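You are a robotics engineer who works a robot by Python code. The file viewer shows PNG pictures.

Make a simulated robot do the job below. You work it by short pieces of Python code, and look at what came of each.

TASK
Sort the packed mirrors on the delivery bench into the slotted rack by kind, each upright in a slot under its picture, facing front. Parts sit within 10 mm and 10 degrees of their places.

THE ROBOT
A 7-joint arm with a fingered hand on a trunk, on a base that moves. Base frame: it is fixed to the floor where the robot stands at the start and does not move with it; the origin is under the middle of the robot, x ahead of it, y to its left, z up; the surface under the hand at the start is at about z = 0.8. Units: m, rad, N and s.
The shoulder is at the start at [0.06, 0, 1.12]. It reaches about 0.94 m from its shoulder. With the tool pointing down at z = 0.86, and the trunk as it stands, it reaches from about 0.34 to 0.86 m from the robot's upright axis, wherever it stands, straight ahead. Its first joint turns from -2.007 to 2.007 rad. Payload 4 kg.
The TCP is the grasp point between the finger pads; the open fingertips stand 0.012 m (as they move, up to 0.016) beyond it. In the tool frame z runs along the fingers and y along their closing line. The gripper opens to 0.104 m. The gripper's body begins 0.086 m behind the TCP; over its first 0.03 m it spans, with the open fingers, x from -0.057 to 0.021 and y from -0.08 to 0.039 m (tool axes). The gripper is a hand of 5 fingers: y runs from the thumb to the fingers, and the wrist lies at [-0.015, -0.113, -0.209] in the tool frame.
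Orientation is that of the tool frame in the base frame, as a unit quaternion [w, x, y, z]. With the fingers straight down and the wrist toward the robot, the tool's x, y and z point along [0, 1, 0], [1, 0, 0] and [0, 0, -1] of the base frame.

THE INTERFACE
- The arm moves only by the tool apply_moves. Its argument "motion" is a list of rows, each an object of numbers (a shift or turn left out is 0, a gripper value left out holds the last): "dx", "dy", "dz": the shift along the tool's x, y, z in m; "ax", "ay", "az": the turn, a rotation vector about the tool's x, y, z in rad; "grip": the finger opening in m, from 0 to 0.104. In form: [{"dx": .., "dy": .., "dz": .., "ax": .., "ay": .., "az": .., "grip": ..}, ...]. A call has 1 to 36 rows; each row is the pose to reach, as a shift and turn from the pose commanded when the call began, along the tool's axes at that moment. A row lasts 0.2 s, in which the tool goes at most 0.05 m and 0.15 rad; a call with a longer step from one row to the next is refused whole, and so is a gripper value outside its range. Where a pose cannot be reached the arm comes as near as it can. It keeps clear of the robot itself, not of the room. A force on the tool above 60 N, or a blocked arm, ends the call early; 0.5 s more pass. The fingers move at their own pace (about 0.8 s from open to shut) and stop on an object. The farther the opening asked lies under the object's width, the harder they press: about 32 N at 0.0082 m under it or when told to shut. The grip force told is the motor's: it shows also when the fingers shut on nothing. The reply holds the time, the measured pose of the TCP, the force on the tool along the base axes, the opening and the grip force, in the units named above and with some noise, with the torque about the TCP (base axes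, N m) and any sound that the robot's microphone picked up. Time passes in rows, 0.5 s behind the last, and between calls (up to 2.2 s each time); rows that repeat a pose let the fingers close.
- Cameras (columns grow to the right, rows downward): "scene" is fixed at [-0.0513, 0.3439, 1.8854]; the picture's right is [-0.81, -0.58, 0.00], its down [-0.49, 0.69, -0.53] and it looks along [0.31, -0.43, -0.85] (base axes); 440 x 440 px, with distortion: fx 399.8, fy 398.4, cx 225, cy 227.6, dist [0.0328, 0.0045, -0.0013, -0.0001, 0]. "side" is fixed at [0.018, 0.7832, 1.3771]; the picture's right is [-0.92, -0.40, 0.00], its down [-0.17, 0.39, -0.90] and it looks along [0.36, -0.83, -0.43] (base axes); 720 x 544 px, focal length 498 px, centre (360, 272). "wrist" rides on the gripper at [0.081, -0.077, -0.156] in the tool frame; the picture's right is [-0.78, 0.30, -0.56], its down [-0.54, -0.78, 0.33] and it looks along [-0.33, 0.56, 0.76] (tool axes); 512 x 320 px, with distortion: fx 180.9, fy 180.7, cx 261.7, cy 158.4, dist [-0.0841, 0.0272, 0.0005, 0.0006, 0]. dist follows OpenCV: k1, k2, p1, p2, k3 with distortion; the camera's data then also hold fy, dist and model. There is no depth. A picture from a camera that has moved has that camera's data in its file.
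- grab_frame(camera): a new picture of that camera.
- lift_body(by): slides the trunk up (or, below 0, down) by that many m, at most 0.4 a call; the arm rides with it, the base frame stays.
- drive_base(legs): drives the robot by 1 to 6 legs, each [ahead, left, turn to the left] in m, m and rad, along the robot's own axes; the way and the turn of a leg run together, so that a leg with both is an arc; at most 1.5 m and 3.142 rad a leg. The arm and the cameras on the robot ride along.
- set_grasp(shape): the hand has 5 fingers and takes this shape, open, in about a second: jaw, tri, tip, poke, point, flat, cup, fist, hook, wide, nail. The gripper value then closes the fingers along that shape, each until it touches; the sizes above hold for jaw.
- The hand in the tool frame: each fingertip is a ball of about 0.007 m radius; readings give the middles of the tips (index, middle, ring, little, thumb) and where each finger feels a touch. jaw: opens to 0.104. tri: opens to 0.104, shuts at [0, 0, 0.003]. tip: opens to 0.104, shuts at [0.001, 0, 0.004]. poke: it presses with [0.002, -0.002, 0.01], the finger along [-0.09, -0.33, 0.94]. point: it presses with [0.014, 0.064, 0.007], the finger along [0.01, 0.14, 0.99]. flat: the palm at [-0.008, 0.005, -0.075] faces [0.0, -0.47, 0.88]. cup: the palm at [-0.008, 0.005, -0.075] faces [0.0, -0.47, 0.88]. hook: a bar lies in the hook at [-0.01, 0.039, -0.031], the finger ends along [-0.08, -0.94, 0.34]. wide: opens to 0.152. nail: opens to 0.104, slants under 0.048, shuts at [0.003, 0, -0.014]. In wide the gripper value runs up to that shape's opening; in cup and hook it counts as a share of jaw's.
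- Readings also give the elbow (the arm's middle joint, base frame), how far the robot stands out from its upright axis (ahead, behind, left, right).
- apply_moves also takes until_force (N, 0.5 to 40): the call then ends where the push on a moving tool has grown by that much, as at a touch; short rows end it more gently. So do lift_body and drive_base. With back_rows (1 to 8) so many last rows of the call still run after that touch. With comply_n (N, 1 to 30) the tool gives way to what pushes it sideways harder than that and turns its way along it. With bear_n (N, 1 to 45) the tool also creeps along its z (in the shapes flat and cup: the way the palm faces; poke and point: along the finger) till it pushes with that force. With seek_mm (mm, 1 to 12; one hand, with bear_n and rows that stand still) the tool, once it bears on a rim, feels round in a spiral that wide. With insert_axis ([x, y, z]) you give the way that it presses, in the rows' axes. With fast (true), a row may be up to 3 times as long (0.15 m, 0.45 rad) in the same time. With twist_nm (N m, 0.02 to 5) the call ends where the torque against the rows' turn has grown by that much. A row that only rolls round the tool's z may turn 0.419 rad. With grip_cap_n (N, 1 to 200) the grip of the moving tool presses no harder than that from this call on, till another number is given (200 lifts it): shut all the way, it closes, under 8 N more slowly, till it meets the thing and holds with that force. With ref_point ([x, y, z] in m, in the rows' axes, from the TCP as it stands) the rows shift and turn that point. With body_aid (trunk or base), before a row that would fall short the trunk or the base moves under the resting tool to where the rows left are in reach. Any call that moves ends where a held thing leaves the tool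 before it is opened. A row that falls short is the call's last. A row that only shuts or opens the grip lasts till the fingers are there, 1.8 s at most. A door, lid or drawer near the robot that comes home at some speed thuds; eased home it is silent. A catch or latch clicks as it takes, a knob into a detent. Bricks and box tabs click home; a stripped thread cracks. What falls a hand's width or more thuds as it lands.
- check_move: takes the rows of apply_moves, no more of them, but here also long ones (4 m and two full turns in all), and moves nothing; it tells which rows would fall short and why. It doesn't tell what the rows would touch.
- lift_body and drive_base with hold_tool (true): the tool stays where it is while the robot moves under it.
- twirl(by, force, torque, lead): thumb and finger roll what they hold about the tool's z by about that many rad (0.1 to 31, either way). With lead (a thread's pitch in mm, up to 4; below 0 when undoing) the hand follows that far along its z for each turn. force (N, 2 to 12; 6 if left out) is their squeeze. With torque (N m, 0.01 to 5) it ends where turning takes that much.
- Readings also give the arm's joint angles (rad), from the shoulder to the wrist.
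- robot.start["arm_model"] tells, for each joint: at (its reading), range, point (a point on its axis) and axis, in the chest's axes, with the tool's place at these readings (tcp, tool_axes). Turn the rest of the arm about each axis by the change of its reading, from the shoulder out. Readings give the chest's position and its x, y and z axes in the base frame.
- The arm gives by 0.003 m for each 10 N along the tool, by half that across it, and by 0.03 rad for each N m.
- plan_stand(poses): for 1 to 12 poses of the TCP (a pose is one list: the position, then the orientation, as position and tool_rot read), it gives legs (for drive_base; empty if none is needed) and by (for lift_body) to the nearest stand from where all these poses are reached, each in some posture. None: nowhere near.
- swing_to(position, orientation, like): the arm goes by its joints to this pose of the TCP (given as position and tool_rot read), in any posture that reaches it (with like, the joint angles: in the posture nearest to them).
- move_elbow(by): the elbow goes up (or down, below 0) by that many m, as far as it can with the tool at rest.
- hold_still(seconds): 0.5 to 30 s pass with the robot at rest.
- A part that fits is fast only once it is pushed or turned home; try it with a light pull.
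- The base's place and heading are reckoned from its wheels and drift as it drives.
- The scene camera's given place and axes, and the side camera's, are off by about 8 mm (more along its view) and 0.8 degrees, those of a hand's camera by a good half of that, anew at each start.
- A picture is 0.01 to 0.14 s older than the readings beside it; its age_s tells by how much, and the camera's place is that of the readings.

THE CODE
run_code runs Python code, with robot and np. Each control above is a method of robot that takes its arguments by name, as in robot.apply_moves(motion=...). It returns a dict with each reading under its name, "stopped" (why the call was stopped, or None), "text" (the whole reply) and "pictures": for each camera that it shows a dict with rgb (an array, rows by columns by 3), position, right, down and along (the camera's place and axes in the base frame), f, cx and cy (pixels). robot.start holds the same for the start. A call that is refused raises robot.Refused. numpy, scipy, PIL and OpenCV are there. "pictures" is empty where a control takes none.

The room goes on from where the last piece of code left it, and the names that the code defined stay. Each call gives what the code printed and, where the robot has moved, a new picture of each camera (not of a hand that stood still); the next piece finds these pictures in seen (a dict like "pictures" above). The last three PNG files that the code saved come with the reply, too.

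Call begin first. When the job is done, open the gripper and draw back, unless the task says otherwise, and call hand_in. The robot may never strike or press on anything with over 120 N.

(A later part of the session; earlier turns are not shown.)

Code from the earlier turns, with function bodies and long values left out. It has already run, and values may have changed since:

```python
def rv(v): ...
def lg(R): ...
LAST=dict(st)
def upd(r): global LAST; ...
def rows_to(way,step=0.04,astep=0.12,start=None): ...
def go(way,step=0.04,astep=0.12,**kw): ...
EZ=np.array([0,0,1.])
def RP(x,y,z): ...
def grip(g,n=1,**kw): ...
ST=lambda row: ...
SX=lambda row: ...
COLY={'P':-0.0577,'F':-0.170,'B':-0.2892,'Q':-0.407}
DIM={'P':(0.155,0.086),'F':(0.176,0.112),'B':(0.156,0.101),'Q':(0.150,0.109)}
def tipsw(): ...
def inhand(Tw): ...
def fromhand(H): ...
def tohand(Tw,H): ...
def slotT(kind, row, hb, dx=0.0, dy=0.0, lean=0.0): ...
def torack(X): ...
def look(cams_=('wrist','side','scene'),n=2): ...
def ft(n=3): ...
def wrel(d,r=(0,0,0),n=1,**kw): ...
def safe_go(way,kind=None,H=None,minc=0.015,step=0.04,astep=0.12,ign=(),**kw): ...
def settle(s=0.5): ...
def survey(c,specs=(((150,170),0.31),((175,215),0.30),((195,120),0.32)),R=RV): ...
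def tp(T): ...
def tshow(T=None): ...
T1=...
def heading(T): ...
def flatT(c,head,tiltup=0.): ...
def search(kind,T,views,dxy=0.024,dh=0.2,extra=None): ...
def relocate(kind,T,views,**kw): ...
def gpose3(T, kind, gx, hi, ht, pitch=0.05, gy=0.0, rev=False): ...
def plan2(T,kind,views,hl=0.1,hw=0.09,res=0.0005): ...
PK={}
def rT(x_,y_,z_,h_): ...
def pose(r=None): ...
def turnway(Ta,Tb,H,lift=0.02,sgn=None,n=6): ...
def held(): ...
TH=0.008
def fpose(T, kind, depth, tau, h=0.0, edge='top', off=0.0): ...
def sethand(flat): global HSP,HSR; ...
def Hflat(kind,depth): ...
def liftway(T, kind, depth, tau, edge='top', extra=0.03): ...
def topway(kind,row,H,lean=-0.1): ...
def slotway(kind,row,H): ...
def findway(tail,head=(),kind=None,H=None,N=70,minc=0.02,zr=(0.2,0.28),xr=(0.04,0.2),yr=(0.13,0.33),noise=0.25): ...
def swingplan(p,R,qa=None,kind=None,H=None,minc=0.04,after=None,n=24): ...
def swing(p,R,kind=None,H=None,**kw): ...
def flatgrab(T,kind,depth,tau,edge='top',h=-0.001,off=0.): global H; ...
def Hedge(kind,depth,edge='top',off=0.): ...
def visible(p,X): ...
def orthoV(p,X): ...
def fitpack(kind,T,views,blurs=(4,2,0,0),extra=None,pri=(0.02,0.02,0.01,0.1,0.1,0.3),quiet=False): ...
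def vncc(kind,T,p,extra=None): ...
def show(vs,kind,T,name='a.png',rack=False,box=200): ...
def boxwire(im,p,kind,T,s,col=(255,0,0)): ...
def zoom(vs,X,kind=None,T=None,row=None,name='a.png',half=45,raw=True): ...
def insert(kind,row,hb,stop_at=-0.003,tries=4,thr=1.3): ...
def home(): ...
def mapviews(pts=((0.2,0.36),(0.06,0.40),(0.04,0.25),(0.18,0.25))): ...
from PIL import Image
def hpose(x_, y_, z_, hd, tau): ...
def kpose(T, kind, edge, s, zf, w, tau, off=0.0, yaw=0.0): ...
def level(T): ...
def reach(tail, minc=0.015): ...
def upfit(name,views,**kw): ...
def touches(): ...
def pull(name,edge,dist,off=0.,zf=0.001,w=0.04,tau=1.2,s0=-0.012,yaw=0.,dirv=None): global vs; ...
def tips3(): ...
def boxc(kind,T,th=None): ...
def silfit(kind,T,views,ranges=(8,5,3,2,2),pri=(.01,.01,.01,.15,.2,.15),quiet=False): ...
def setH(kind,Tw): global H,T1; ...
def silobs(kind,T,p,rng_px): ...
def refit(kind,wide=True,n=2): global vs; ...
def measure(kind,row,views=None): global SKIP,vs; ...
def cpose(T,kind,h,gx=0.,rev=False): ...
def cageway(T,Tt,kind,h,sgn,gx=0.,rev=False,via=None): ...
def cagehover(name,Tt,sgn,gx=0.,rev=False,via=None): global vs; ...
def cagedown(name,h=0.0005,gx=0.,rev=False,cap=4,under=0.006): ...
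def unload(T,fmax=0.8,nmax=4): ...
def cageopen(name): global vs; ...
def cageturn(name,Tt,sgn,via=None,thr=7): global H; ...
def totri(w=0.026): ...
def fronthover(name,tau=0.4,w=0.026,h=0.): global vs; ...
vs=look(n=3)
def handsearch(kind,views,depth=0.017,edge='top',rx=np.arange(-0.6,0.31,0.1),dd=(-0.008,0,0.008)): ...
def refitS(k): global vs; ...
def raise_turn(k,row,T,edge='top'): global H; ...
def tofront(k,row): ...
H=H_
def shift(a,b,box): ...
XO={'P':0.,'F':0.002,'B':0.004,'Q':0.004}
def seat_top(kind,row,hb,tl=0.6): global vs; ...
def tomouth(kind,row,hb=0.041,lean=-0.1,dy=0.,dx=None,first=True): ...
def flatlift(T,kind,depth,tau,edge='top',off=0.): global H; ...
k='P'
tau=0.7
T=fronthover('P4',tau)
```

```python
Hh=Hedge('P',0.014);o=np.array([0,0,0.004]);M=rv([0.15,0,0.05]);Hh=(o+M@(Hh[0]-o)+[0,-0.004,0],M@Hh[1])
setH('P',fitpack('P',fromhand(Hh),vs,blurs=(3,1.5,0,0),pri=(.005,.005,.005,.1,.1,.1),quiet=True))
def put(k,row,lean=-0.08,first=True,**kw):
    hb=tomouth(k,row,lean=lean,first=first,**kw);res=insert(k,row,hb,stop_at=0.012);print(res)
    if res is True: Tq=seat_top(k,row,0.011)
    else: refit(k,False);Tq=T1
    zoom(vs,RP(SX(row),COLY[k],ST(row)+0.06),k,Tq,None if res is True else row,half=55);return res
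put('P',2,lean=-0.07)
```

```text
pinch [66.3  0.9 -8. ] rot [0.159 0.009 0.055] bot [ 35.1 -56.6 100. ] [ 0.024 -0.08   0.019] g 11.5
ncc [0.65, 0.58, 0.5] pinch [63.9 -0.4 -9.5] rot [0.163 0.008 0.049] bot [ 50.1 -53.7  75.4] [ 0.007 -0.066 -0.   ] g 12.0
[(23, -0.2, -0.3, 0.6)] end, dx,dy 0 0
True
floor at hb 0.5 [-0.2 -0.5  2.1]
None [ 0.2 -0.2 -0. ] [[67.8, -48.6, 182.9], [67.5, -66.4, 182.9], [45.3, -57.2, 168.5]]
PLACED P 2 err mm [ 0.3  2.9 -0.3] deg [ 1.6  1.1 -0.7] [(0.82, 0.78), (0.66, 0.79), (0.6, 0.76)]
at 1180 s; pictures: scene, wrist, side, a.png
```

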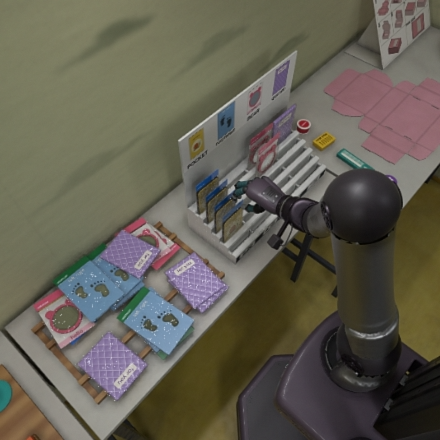

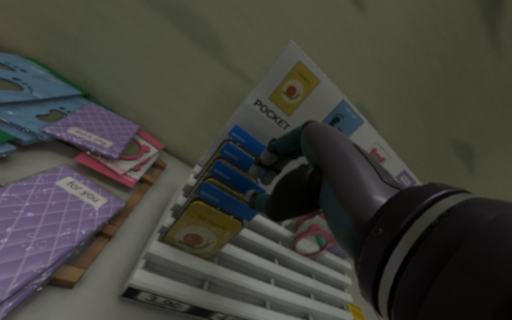

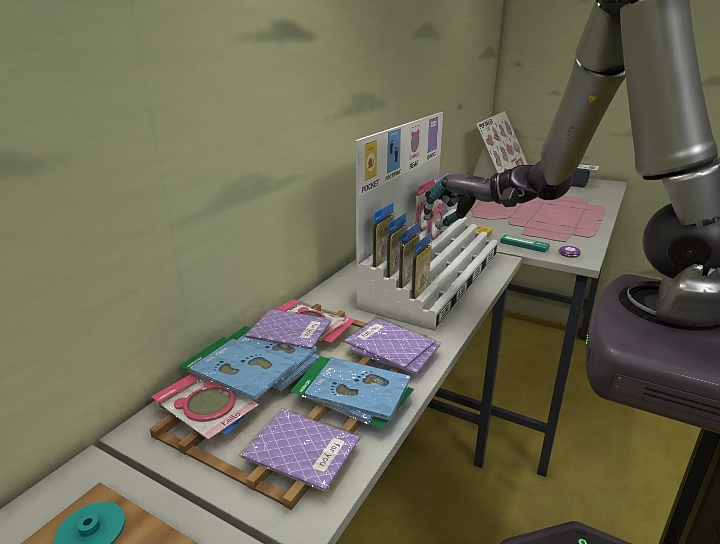

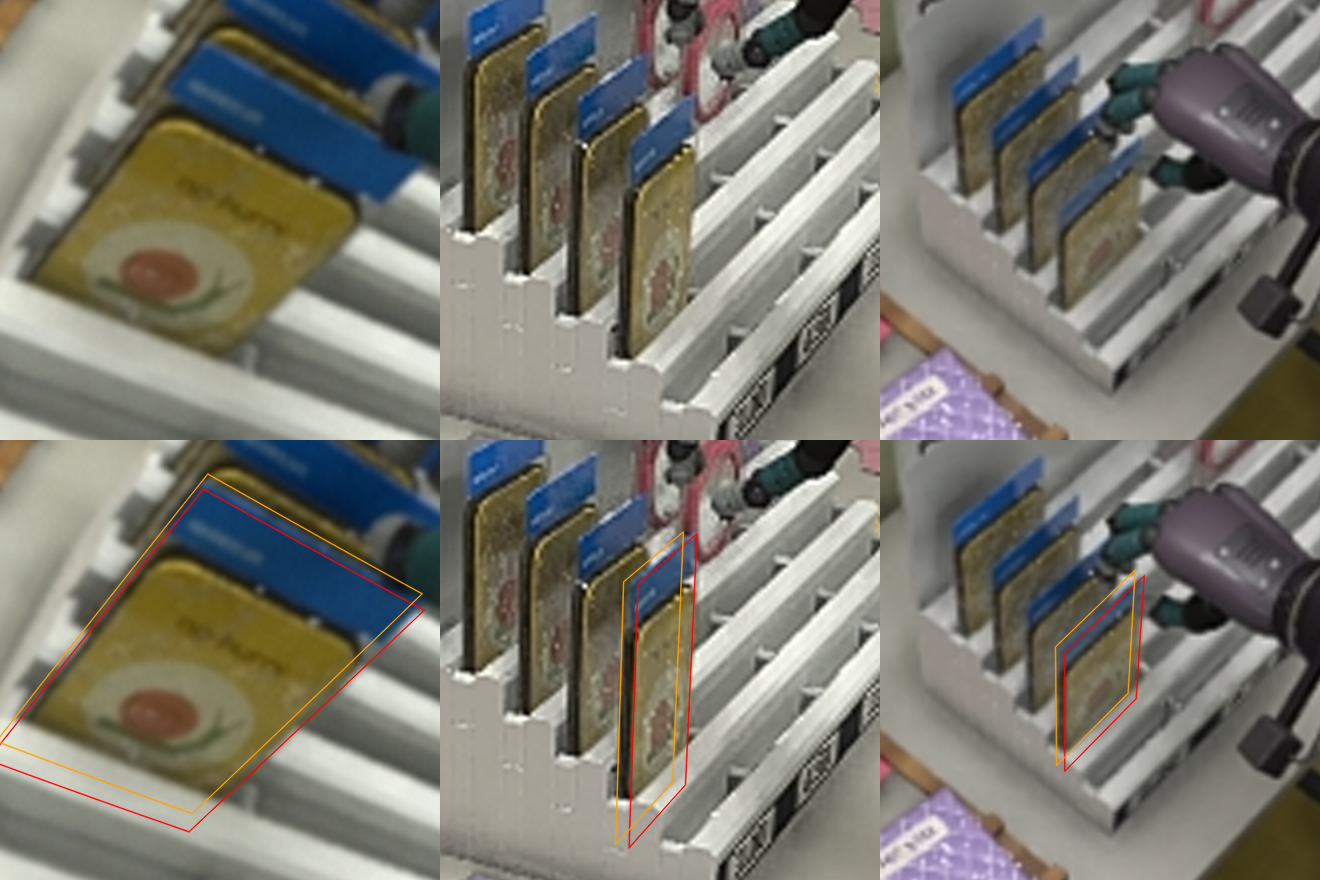

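```python
del PK['P4']
home();v0=survey(RP(0.04,0.40,0.03),specs=(((175,160),0.30),))+look(['side','scene'])
def fitQ(T,views,dxy=0.015):
    T=search('Q',T,views,dxy=dxy,dh=0.15);T=silfit('Q',T,views,ranges=(6,4,3,2),pri=(.02,.02,.003,.03,.03,.3))
    return fitpack('Q',T,views,blurs=(1.5,0,0),pri=(.003,.003,.002,.03,.03,.05))
PK['Q4']=('Q',fitQ(rT(0.035,0.425,0.027,np.pi+0.1),v0))
k='Q';T=fronthover('Q4',0.85,w=0.028,h=0.006);show(v0+vs,k,T,box=150)
```

```text
swing 0.84 0.069 0.15 [-0.41  0.39 -0.25  1.68 -0.04  0.7   0.87] -> [-0.428, 0.387, -0.26, 1.691, -0.03, 0.696, 0.864]
sil [('wrist', 56, 0.47), ('side', 56, 0.6), ('scene', 56, 0.27)]
Q rack [ 36.  431.5  26.3] head 3.223 n [ 0.004 -0.007  1.   ] ncc [0.8, 0.69, 0.8]
swing 1.44 0.104 0.04 [-0.75  0.47  0.21  1.71 -0.19  0.92 -2.19] -> [-0.726, 0.471, 0.234, 1.712, -0.202, 0.93, -2.176]
Q rack [ 35.3 431.6  26.4] head 3.220 n [ 0.01  -0.001  1.   ] ncc [0.82, 0.74, 0.69, 0.66]
[-0.792, 0.826, 0.143, 1.745, -0.316, 0.539, -2.08]
at 1199 s; pictures: scene, wrist, side, a.png
```

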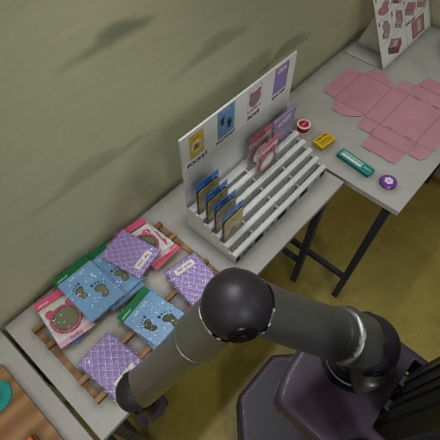

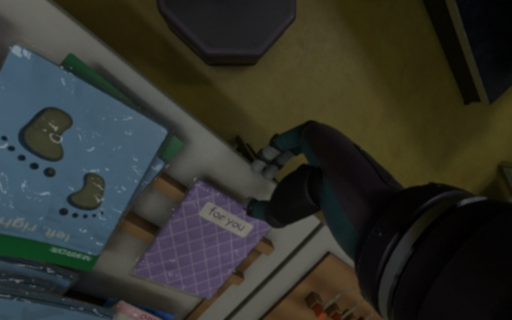

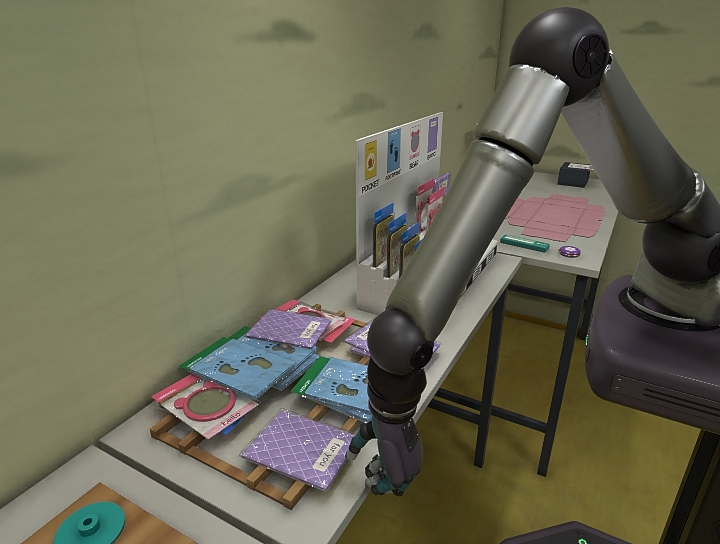

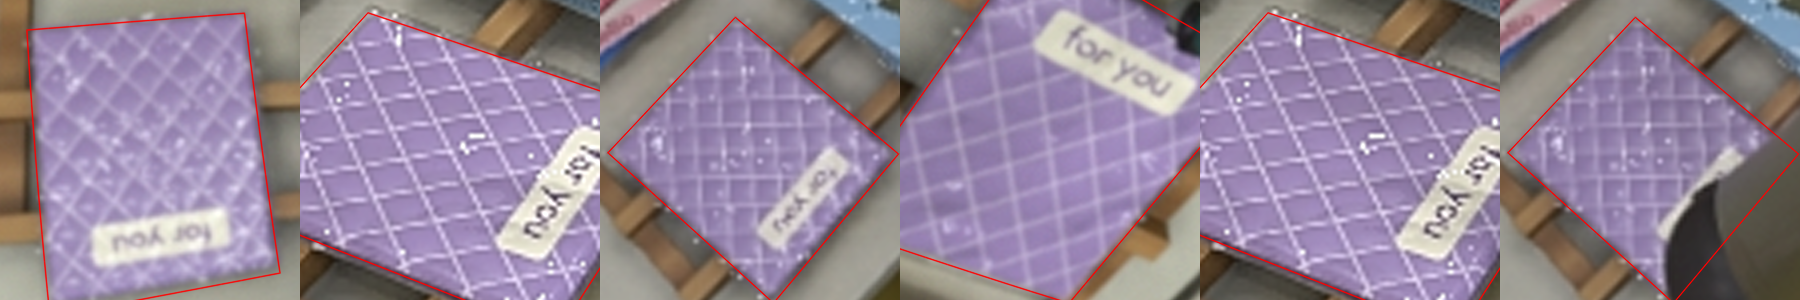

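```python
def floorgrab(name,depth,tau,edge='top',off=0.,s0=-0.006,gap=0.002):
    global vs
    k,T=PK[name];T=level(T);h=0.0225+0.8-(T[0][2]-TH/2)
    go([fpose(T,k,s0,tau,h+0.004,edge,off)],step=0.008);settle()
    r=go([fpose(T,k,s0,tau,h-0.007,edge,off)],step=0.001,until_force=1.5);settle()
    print('floor',bool(r['stopped']),touches(),'tips z',(torack(tipsw()[[0,1,4]])[:,2]*1000).round(1),'Fz',LAST['mean force'][2])
    assert r['stopped'] and not touches()[4]
    wrel(EZ*(gap+max(0,LAST['mean force'][2])*0.0003));settle();print(touches(),(torack(tipsw()[[0,1,4]])[:,2]*1000).round(1))
    d=fpose(T,k,depth,tau,0,edge,off)[0]-fpose(T,k,s0,tau,0,edge,off)[0]
    r=wrel(d,n=int(np.linalg.norm(d)/0.002),until_force=2.0);settle();print('in',bool(r['stopped']),touches(),(tp(T)[[0,1,4]]*1000).round(1).tolist())
    vs=look();T2=fitpack(k,T,vs,blurs=(3,1.5,0),pri=(.01,.01,.002,.03,.03,.1));mvd=np.linalg.norm((T2[0]-T[0])[:2]);print('moved %.1f'%(mvd*1000))
    return not r['stopped'] and mvd<0.004
if floorgrab('Q4',0.023,0.85) and flatlift(T,k,0.023,0.85): refitS(k)
show(vs,k,T1 if held() else T)
```

```text
floor True [0, 1, 0, 0, 0] tips z [ 7.7  8.  37.4] Fz 0.41
[0, 0, 0, 0, 0] [ 8.7  9.  38.4]
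in False [0, 0, 0, 0, 0] [[67.1, 9.8, -17.2], [66.6, -7.7, -16.9], [35.3, 0.7, 12.6]]
Q rack [ 35.8 432.1  27.4] head 3.220 n [ 0.013 -0.001  1.   ] ncc [0.49, 0.5, 0.63]
moved 0.7
w0.0143 g6.1 Fz0.8 i 14.1,3.7 >-1.4,-7.4 | m 11.6,4.1 >-3.1,-4.4 | r -4.5,-64.8 | t -15.3,1.0 >4.2,5.6 
w0.0096 g5.9 Fz0.2 i 10.4,4.2 >-4.9,-2.4 | m 10.2,4.1 >-5.7,-2.7 | r -4.2,-65.9 | t -10.6,2.0 >5.5,2.7 
w0.0081 g5.9 Fz-1.1 i 8.9,2.8 >-5.1,0.7 | m 9.0,3.0 >-6.0,0.3 | r -4.2,-65.9 | t -12.3,1.9 >6.0,0.1 
t1219 w6.3 g13.5 8.0 8.8 4.8* | -9.0 9.0 3.0* | -0.4 -10.2 2.1*
sil [('wrist', 38, 0.73), ('side', 36, 0.43)]
pinch [57.8  0.4 -4.8] rot [-0.087 -0.002  0.011] bot [103.7 438.4  44. ] [-2.925  0.044 -0.958] g 13.2
at 1219 s; pictures: scene, wrist, side, a.png
```

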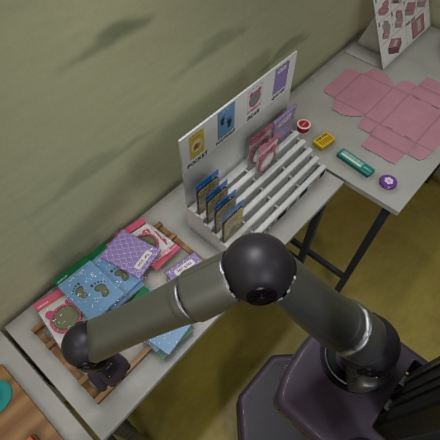

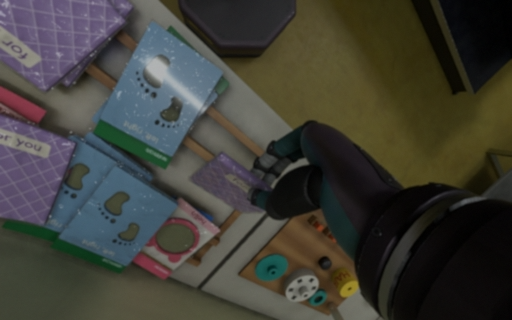

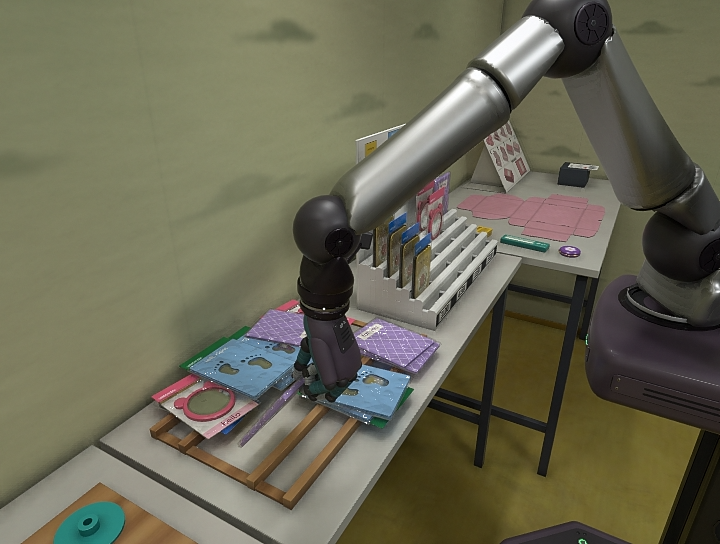

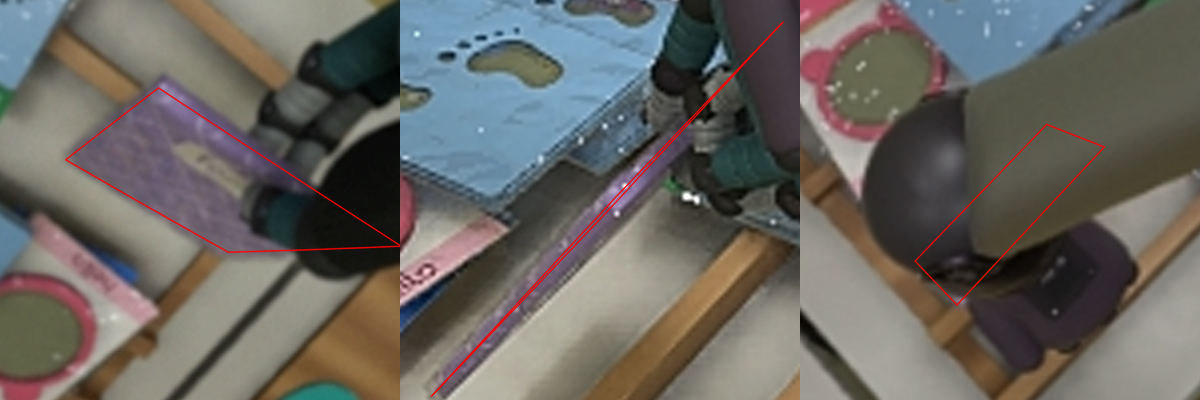

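```python
def sane(k):
    pin=H[1].T@(np.array([0,0,0.003])-H[0]);r=lg(H[1]@Hedge(k,0)[1].T)
    ok=held() and 0.006<DIM[k][0]/2-pin[0]<0.032 and abs(pin[1])<0.008 and -0.012<pin[2]<0 and np.abs(r).max()<0.22
    if not ok: print('NOT SANE')
    return ok
def deliver(k,row,T,lean=-0.08):
    raise_turn(k,row,T);show(vs,k,T1,'b.png')
    if not sane(k): return
    tofront(k,row);tips3()
    if sane(k): return put(k,row,lean=lean)
deliver('Q',4,T)
```

```text
t1223 w6.3 g13.1 8.0 8.8 4.8* | -8.0 8.7 3.0* | -0.4 -10.2 2.1*
swing 0.92 0.05 0.04 [-0.12  0.01  0.01  1.98 -0.15  0.51  0.24] -> [-0.086, 0.005, 0.045, 1.986, -0.157, 0.508, 0.237]
sil [('wrist', 27, 0.6), ('side', 32, 0.19), ('scene', 19, 0.52)]
pinch [54.9  0.5 -4.9] rot [-0.003  0.015 -0.002] bot [ 34.4 141.4 183.1] [ 0.002 -0.009 -0.013] g 12.6
t1228 w6.1 g12.6 9.3 8.8 4.5* | -9.0 9.1 4.5* | -0.4 -10.2 2.1*
sil [('wrist', 40, 0.58), ('side', 28, 0.39), ('scene', 23, 0.22)]
pinch [55.4 -1.3 -5.3] rot [0.009 0.025 0.004] bot [ -22.8 -407.   126.3] [-0.002 -0.033 -0.012] g 13.1
sil [('wrist', 37, 0.72), ('side', 31, 0.28), ('scene', 28, 0.4)]
pinch [54.7 -7.2 -5.2] rot [ 0.013 -0.028  0.022] bot [ 104.8 -405.6  130.9] [-0.02  -0.096  0.055] g 13.1
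t1236 w6.5 g13.1 8.9 9.2 3.6* | -9.0 9.1 4.5* | -0.4 -10.2 2.1*
sil [('wrist', 34, 0.37), ('side', 15, 0.18), ('scene', 20, 0.35)]
pinch [61.6 -0.4 -2.6] rot [0.044 0.013 0.022] bot [ 119.4 -408.8  102.5] [-0.001 -0.049 -0.043] g 12.8
[(24, -0.1, -0.6, 0.6)] end, dx,dy 0 0
True
floor at hb -4.0 [-0.1 -0.4  3.5]
None [ 0.3 -0.1  0.2] [[133.5, -401.0, 206.6], [133.9, -416.4, 206.6], [109.9, -408.6, 190.7]]
sil [('wrist', 28, 0.48), ('side', 11, 0.28), ('scene', 12, 0.17)]
PLACED Q 4 err mm [ 3.9  0.3 -7.4] deg [ 0.   0.7 -0.4]
at 1283 s; pictures: scene, wrist, side, b.png, a.png
```

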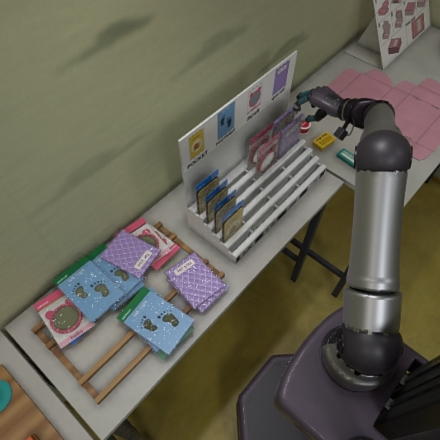

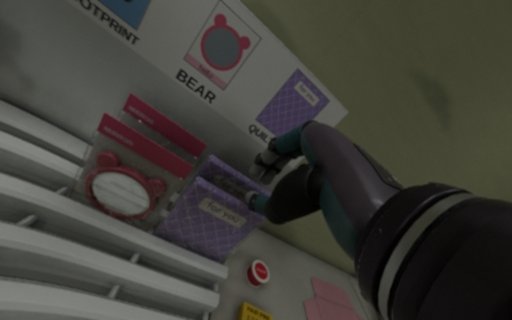

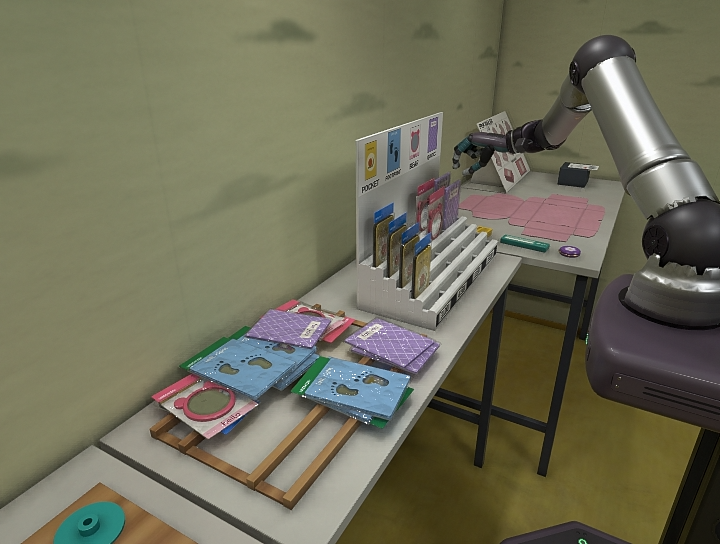

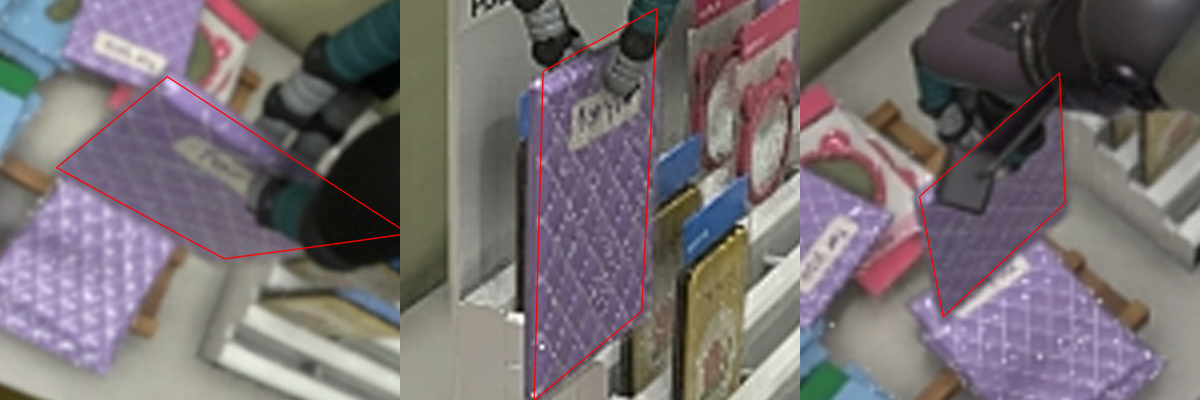

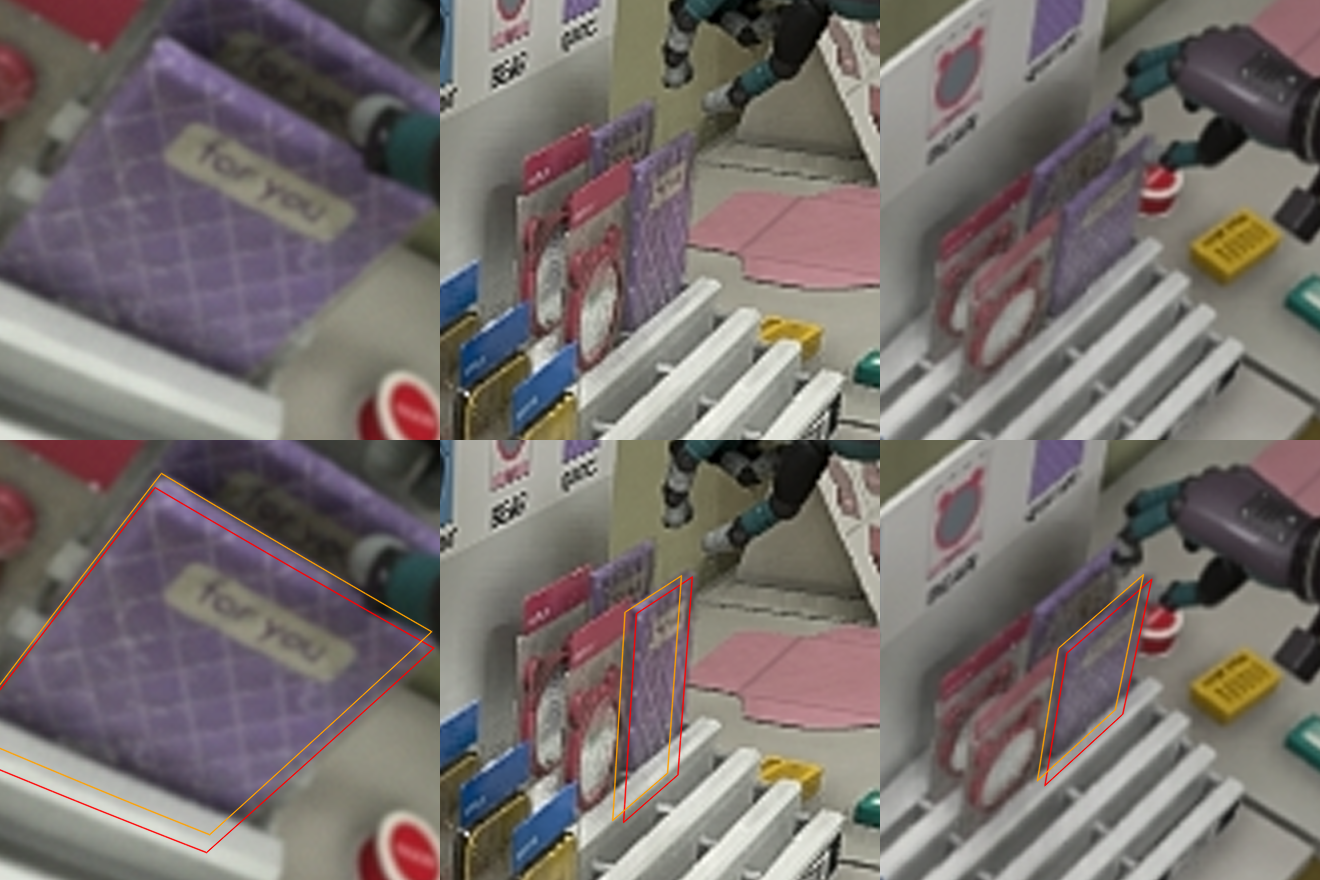

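```python
del PK['Q4']
def tofront(k,row):
    safe_go(slotway(k,row,H)[:2],k,H,minc=0.010,step=0.03);refit(k)
    safe_go(slotway(k,row,H)[2:],k,H,minc=0.006,step=0.02)
    if k!='Q': refit(k)
def tomouth(kind,row,hb=0.041,lean=-0.1,dy=0.,dx=None,first=True):
    if dx is None: dx=XO[kind]+(0.000 if row==5 else 0.0015)
    if first:
        go([tohand(slotT(kind,row,max(hb,0.052),dx=dx-0.005,lean=lean,dy=dy),H)],step=0.012,astep=0.04)
        go([tohand(slotT(kind,row,hb,dx=dx-0.003,lean=lean,dy=dy),H)],step=0.006,astep=0.04)
    if kind!='Q': refit(kind,False)
    go([tohand(slotT(kind,row,hb,dx=dx,lean=lean,dy=dy),H)],step=0.003,astep=0.03);return hb
home()
Tt=rT(0.012,0.285,0.037,np.pi)
T=cagehover('F3',Tt,1,via=(0.022,0.298))
```

```text
swing 0.83 0.067 0.16 [-0.38  0.39 -0.2   1.69 -0.06  0.7   0.89] -> [-0.394, 0.384, -0.223, 1.689, -0.049, 0.698, 0.873]
{'heap': (-0.012, 0), 'P2': (0.136, 17), 'P3': (0.136, 17), 'P4': (0.143, 17)}
way score 1.01 [-0.93  1.25 -1.04  1.74 -1.36 -1.49  0.78] 68
F rack [ 36.5 277.4  36.1] head 0.141 n [ 0.001 -0.015  1.   ] ncc [0.73, 0.7, 0.78, 0.73]
[-1.004, 0.956, -0.503, 1.55, -0.216, 1.0, 2.227] (array([-0.9332,  1.2574, -1.0478,  1.7388, -1.3584, -1.5009,  0.782 ]), np.float64(1.5943782610820116e-05), np.float64(0.11792837191933564), np.float64(0.5062137060229943))
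at 1299 s; pictures: scene, wrist, side, a.png
```

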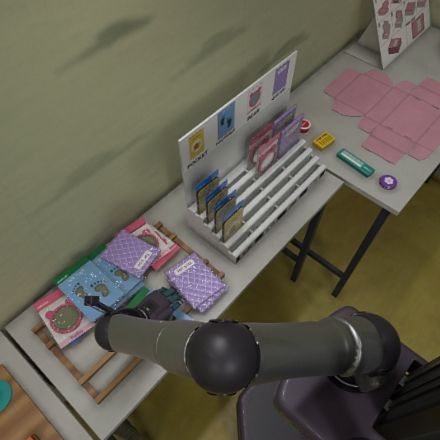

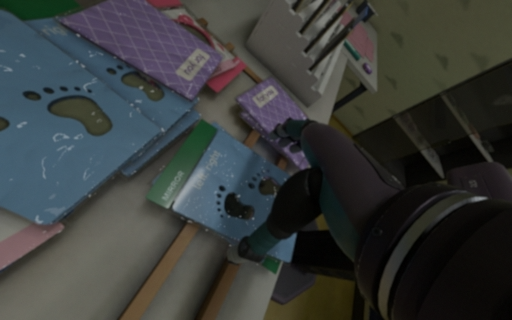

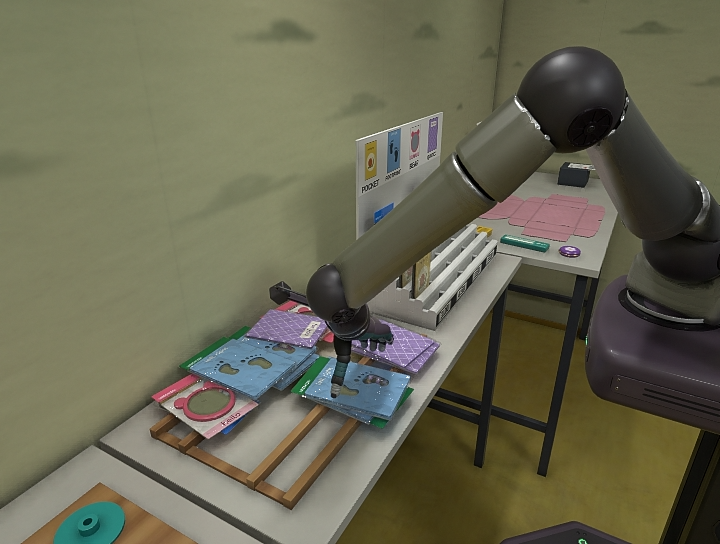

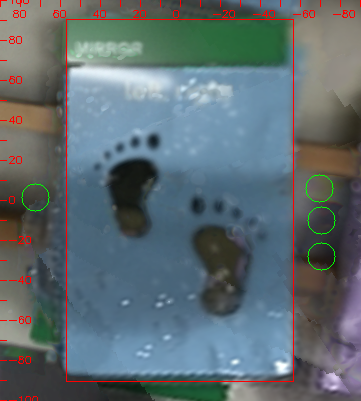

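```python
cagedown('F3',h=-0.0015,gx=-0.005,cap=6,under=0.008)
wrel(EZ*0.004,n=3);settle();tshow(level(PK['F3'][1]));print(ft(3)[0].round(2));tips3()
```

```text
w0.1264 g0.1 Fz-0.2 i 70.1,-3.8 | m 71.0,-2.3 | r 71.2,-7.0 | t -71.9,-4.6 h[12.   9.7 13.5 11.5]
free w0.1264 g0.1 Fz-0.4 i 70.1,-3.8 | m 71.0,-2.3 | r 71.2,-7.0 | t -71.9,-4.6 h[ 1.6 -0.7  3.1  1.1]
w0.1088 g6.1 Fz2.5 i 61.7,0.7 >-5.6,-2.6 | m 62.0,2.6 >-5.6,-0.6 | r 62.1,-1.3 >-5.7,-0.8 | t -63.5,-0.2 >6.3,-1.5 h[-3.1 -5.9 -2.9 -2.6]
[[1.2, -58.7], [-16.0, -59.1], [-32.9, -59.2], [-5.1, 66.4]]
w0.1088 g6.1 Fz-1.0 i 61.7,0.7 >-6.0,-2.1 | m 62.0,2.6 >-6.0,-0.3 | r 62.5,-2.4 >-6.9,-0.6 | t -62.8,0.9 >6.1,-3.1 h[-0.  -2.8  1.4 -1.4]
[ 0.15  0.11 -0.95]
t1309 w108.5 g6.0 5.8 63.1 0.2* | -10.7 63.8 1.6* | 0.9 -63.1 0.5*
at 1309 s; pictures: scene, wrist, side
```

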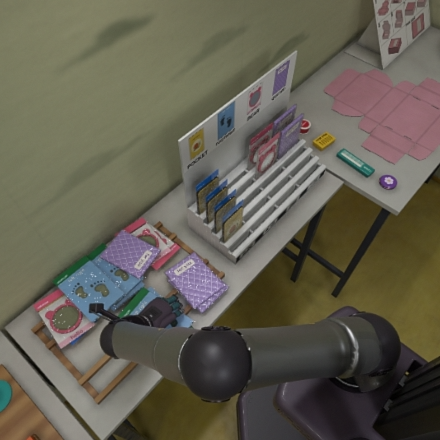

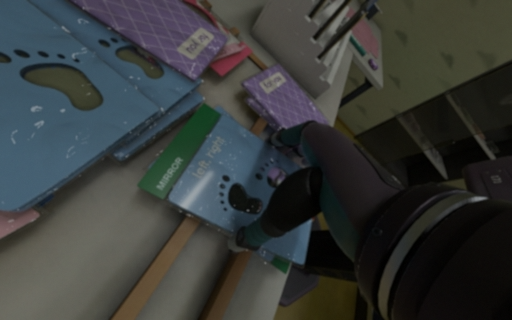

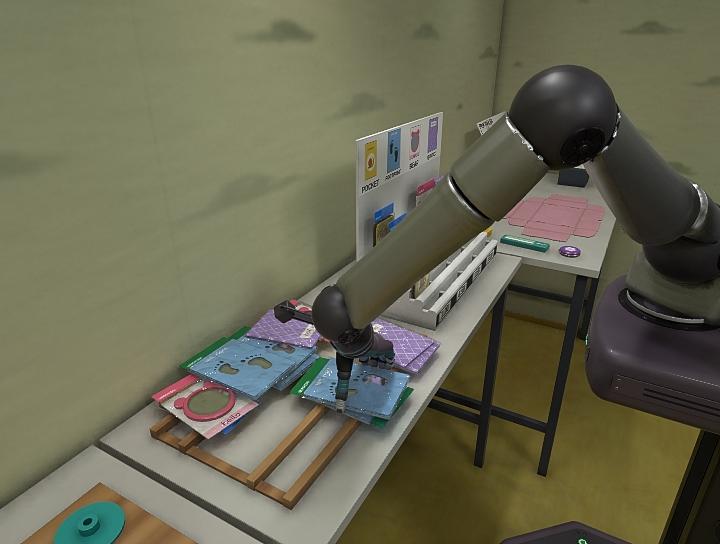

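```python
def liftturn(name,Tt,sgn,via,up=0.004,lifted=0.003):
    k,T=PK[name];wrel(EZ*up,n=3);settle();tshow(level(T));dz=lifted+up
    if sum(touches())<3: print('lost');return False
    PK[name]=(k,(T[0]+EZ*dz,T[1]))
    if not cageturn(name,Tt,sgn,via=via,thr=5): return False
    r=wrel(-EZ*(dz-0.001),n=6,until_force=1.5);settle();tshow();k,T=PK[name];c=T[0].copy();c[2]=Tt[0][2];PK[name]=(k,(c,T[1]));cageopen(name);return True
liftturn('F3',Tt,1,(0.022,0.298))
```

```text
w0.0999 g1.5 Fz4.7 i 57.3,2.5 >-1.2,6.5 | m 61.9,2.4 >0.2,5.7 | r 62.3,-2.4 | t -56.8,3.5 >6.4,-2.6 h[ 7.2  6.5 10.4  4.2]
in hand: centre [6.  3.1 1.9] rot [ 0.015 -0.054  0.005]
w0.1053 g0.0 Fz2.6 i 59.0,2.3 | m 59.0,3.9 >0.2,5.4 | r 60.4,0.1 | t -60.2,1.1 h[ 1.3 -1.2  1.9 -0.5]
STOP stopped in row 7: the held thing left the tool; the commanded pose is now the measured one
at 1313 s; pictures: scene, wrist, side
```

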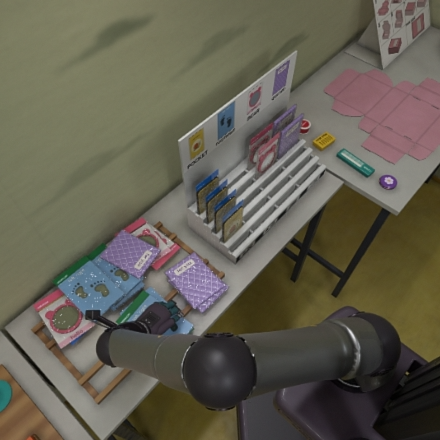

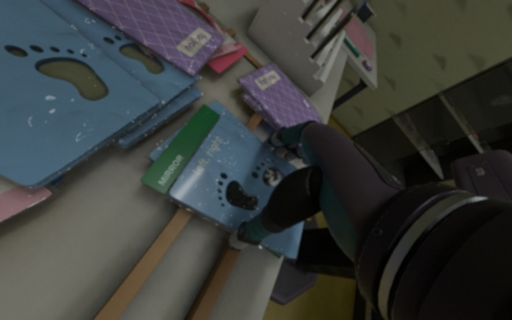

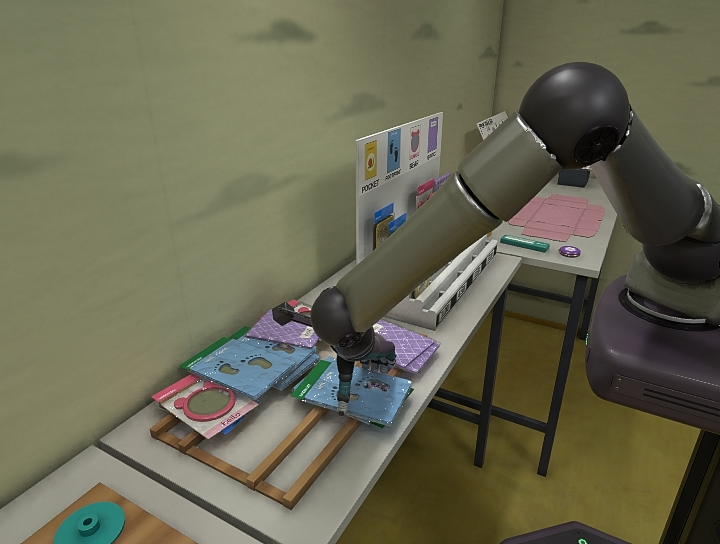

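```python
def cpose(T,kind,h,gx=0.,rev=False): return gpose3(T,kind,gx,h,h,rev=rev,pitch=-0.05)
wrel(EZ*0.004);grip(0.127);wrel(EZ*0.03,n=3);settle();vs=look()
PK['F3']=('F',relocate('F',rT(0.03,0.285,0.036,0.14),vs,dxy=0.018,dh=0.15));T=level(PK['F3'][1])
safe_go([cpose(T,'F',0.025,-0.005)],ign=('heap',),minc=0.005);settle();vs=look();T=upfit('F3',vs);Image.fromarray(plan2(T,'F',vs)).save('a.png')
```

```text
F rack [ 29.6 289.1  36.4] head 0.134 n [ 0.002 -0.006  1.   ] ncc [0.73, 0.78, 0.9]
F rack [ 29.8 289.   35.9] head 0.132 n [-0.001 -0.006  1.   ] ncc [0.69, 0.8, 0.78]
at 1317 s; pictures: scene, wrist, side, a.png
```

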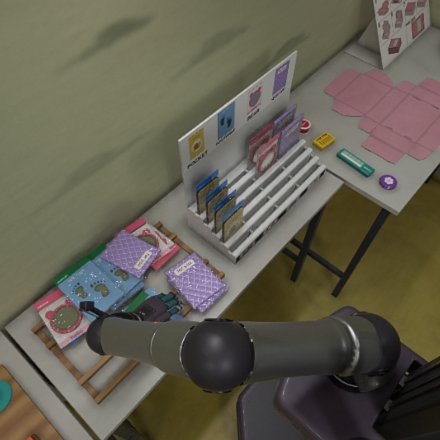

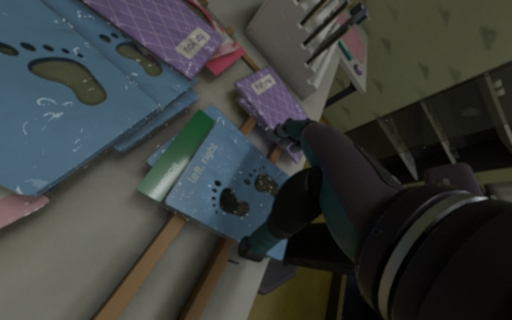

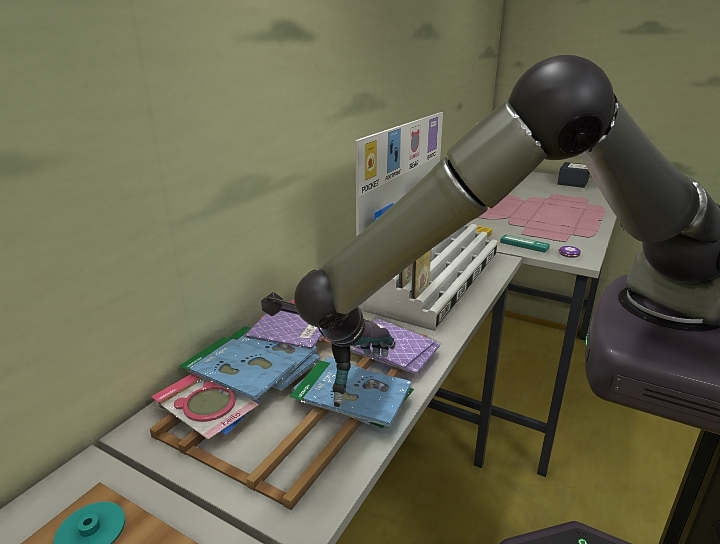

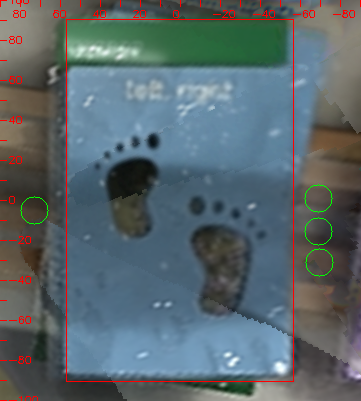

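```python
def cageturn(name,Tt,sgn,via=None,thr=7):
    global H
    k,T=PK[name];T=level(T);H=inhand(T);cur=pose()
    dh=(heading(Tt)-heading(T)+np.pi)%(2*np.pi)-np.pi
    if sgn and dh*sgn<0: dh+=sgn*2*np.pi
    c=T[0].copy();segs=[]
    if via is not None: c=RP(via[0],via[1],0);c[2]=T[0][2];segs.append([flatT(c,heading(T))])
    n=int(np.ceil(abs(dh)/0.55))
    for i in range(n): segs.append([flatT(c,heading(T)+dh*(i+s)/n) for s in np.linspace(0,1,4)[1:]])
    e=Tt[0].copy();e[2]=T[0][2];segs.append([flatT(e,heading(T)+dh)])
    for sg in segs:
        way=[tohand(t_,H) for t_ in sg]
        r=upd(robot.apply_moves(motion=rows_to(way,0.004 if len(sg)==1 else 0.01,0.04,start=cur),until_force=thr));cur=way[-1];settle();tshow(sg[-1])
        c_=fromhand(H);c_[0][2]=T[0][2];PK[name]=(k,c_)
        if r['stopped'] or LAST['mean force'][2]>6: print('STOP',r['stopped']);return False
        if LAST['mean force'][2]>2.5 and tp(sg[-1])[[0,1,4],2].max()<0.002: wrel(EZ*0.0008)
    return True
cagedown('F3',h=0.001,gx=-0.005,cap=2.5,under=0.003)
if LAST['mean force'][2]<4 and cageturn('F3',Tt,1,via=(0.022,0.296)): cageopen('F3')
```

```text
w0.1269 g0.2 Fz0.2 i 70.6,-3.9 | m 70.2,-3.0 | r 71.2,-7.6 | t -71.4,-4.8 h[11.2 11.1 16.5 10.8]
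free w0.1269 g0.0 Fz0.1 i 70.6,-3.9 | m 70.2,-3.0 | r 71.2,-7.6 | t -71.4,-4.8 h[ 6.3  6.3 11.7  5.6]
w0.1109 g2.7 Fz2.3 i 62.3,1.5 >-5.4,1.4 | m 63.1,1.5 >-7.2,3.0 | r 58.4,0.4 >-2.0,3.9 | t -63.7,0.3 >6.4,1.9 h[0.6 1.5 3.4 0.4]
[[1.8, -60.3], [-15.2, -61.0], [-32.0, -56.1], [-3.5, 65.8]]
in hand: centre [4.2 2.  1.4] rot [ 0.013  0.052 -0.006]
w0.1118 g2.8 Fz2.3 i 62.3,1.5 >-6.5,1.5 | m 62.1,2.0 >-6.7,2.1 | r 59.6,-0.1 >-1.6,4.5 | t -63.2,-1.2 >6.3,1.9 h[0.9 1.3 4.2 2.3]
w0.1120 g2.2 Fz1.4 i 61.3,0.7 >-5.1,1.3 | m 62.2,3.1 | r 58.7,-0.4 >-4.2,3.8 | t -63.9,-0.3 >5.9,-0.3 h[1.7 0.1 4.4 1. ]
w0.1102 g1.2 Fz1.4 i 62.3,1.6 >-5.5,0.4 | m 62.2,3.1 >-7.2,-0.6 | r 58.7,0.3 >-4.3,4.1 | t -63.9,-0.3 >6.8,0.8 h[1.4 0.7 4.3 1.2]
w0.1102 g0.7 Fz0.9 i 62.3,1.6 >-6.5,0.8 | m 62.2,3.1 >-7.0,-0.3 | r 58.7,0.3 >-3.5,3.8 | t -63.9,-0.3 >6.5,1.3 h[ 0.2 -0.3  3.3  0.5]
w0.1102 g0.4 Fz-0.2 i 62.3,1.6 >-5.5,0.5 | m 62.2,3.1 >-7.7,0.0 | r 58.7,0.3 >-3.7,3.3 | t -63.9,-0.3 >7.3,0.8 h[1.1 0.6 4.3 1.4]
w0.1102 g0.7 Fz0.5 i 62.3,1.6 >-6.5,0.4 | m 62.2,3.1 >-7.3,-0.4 | r 58.7,0.3 >-3.6,4.0 | t -63.9,-0.3 >6.2,1.1 h[ 0.3 -0.3  3.3  0.6]
w0.1102 g0.2 Fz0.6 i 62.3,1.6 >-5.8,1.1 | m 62.2,3.1 >-7.6,-0.3 | r 58.7,0.3 >-3.5,3.6 | t -63.9,-0.3 >6.7,1.3 h[ 0.6 -0.   3.6  1.2]
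w0.1102 g0.6 Fz0.7 i 62.3,1.6 >-5.9,0.4 | m 62.2,3.1 >-7.7,-0.4 | r 58.7,0.3 >-4.1,3.4 | t -63.9,-0.3 >6.5,2.3 h[ 0.5 -0.1  3.5  1.1]
F rack [ 10.1 282.1  35.8] head 3.111 n [ 0.029 -0.01   1.   ] ncc [0.77, 0.78, 0.8]
at 1356 s; pictures: scene, wrist, side, a.png
```

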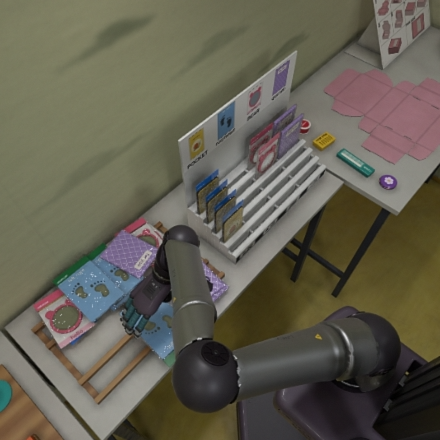

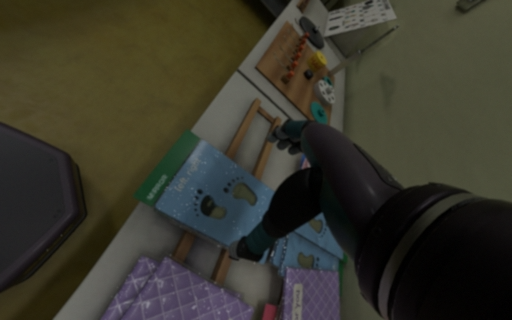

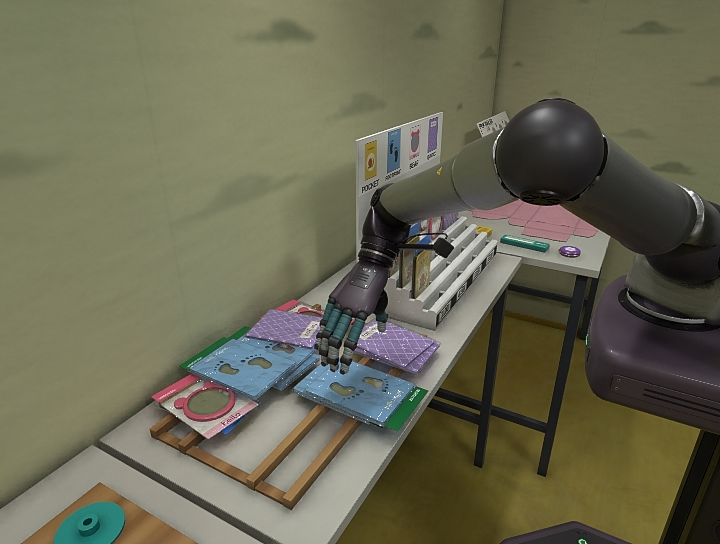

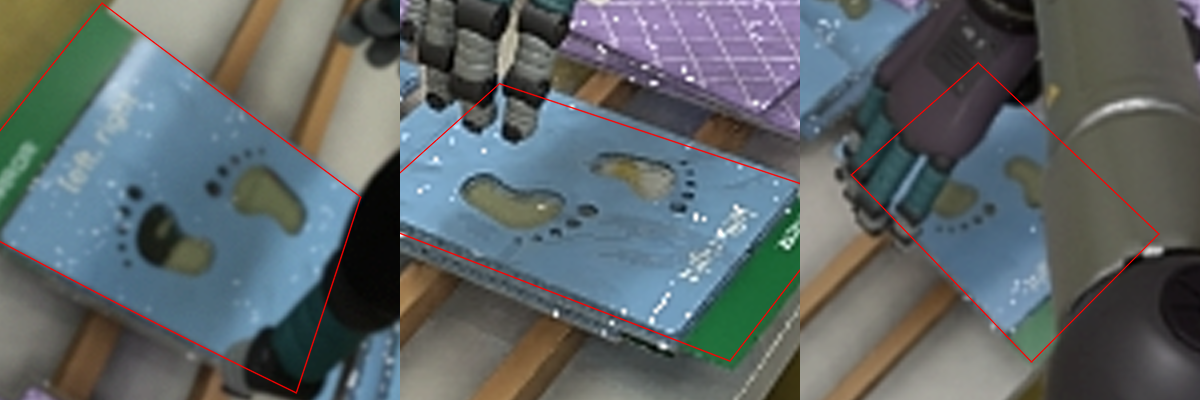

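```python
def flatlift(T,kind,depth,tau,edge='top',off=0.):
    global H
    grip(0.0,grip_cap_n=6);settle(0.8);tshow()
    if not held(): print('EMPTY');return False
    p,R=pose();p0=fpose(T,kind,depth,tau,edge=edge)[0];lw=liftway(T,kind,depth,tau,edge)
    go([(w[0]-p0+p,R) for w in lw[:1]],step=0.005);settle();tshow()
    go([(w[0]-p0+p,R) for w in lw[1:-1]],step=0.007);settle();tshow()
    grip(0.0,grip_cap_n=13);settle(0.8)
    wrel(EZ*0.03,n=3);settle();tips3()
    H=Hedge(kind,depth,edge,off);return held()
k='F';tau=0.7;T=fronthover('F3',tau)
if flatgrab(T,k,0.019,tau) and flatlift(T,k,0.019,tau): refitS(k);show(vs,k,T1)
```

```text
swing 1.07 0.112 0.17 [-1.03  0.13 -0.2   2.21 -0.23  0.66 -2.11] -> [-0.965, 0.127, -0.138, 2.213, -0.243, 0.663, -2.108]
F rack [ 10.4 283.   37.1] head 3.100 n [ 0.025 -0.006  1.   ] ncc [0.85, 0.79, 0.78, 0.7]
[-1.031, 0.672, -0.225, 2.238, -0.314, 0.106, -1.941]
free [[85.8, 9.8, -18.3], [85.7, -7.6, -19.0], [59.5, 1.2, 13.7]]
w0.0264 g0.0 Fz-0.1 i 20.1,3.6 | m 20.5,4.2 | r -6.6,-54.5 | t -21.3,3.0 
w0.0066 g6.2 Fz0.1 i 9.9,3.7 >1.8,-10.6 | m 9.4,4.2 >-4.7,-4.1 | r -6.4,-64.3 | t -11.7,2.8 >4.4,4.1 
w0.0031 g6.0 Fz-0.3 i 7.5,2.6 >-5.8,-1.4 | m 7.1,4.2 >-5.0,-2.9 | r -3.4,-65.1 | t -6.0,2.4 >1.1,5.8 
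w0.0037 g5.9 Fz-0.5 i 7.5,2.6 >-6.5,0.7 | m 6.5,2.7 >-6.4,0.6 | r -3.4,-65.1 | t -6.3,1.1 >6.0,-0.2 
t1384 w1.5 g12.8 8.4 6.0 4.5* | -8.1 4.6 3.2* | 2.4 -6.0 2.2*
[[0.58, -0.2, 0.0, 0.0], [0.44, -0.2, 0.008, 0.1], [0.41, -0.0, 0.0, 0.0], [0.39, -0.2, 0.0, 0.1]]
F rack [ 23.3 281.2 115.7] head 3.117 n [ 0.784 -0.161  0.6  ] ncc [0.3, 0.12, 0.34]
pinch [69.9 -0.6 -6. ] rot [-0.221 -0.005  0.035] bot [ 74.4 280.1  41. ] [ 2.914 -0.011  0.973] g 12.6
at 1385 s; pictures: scene, wrist, side, a.png
```

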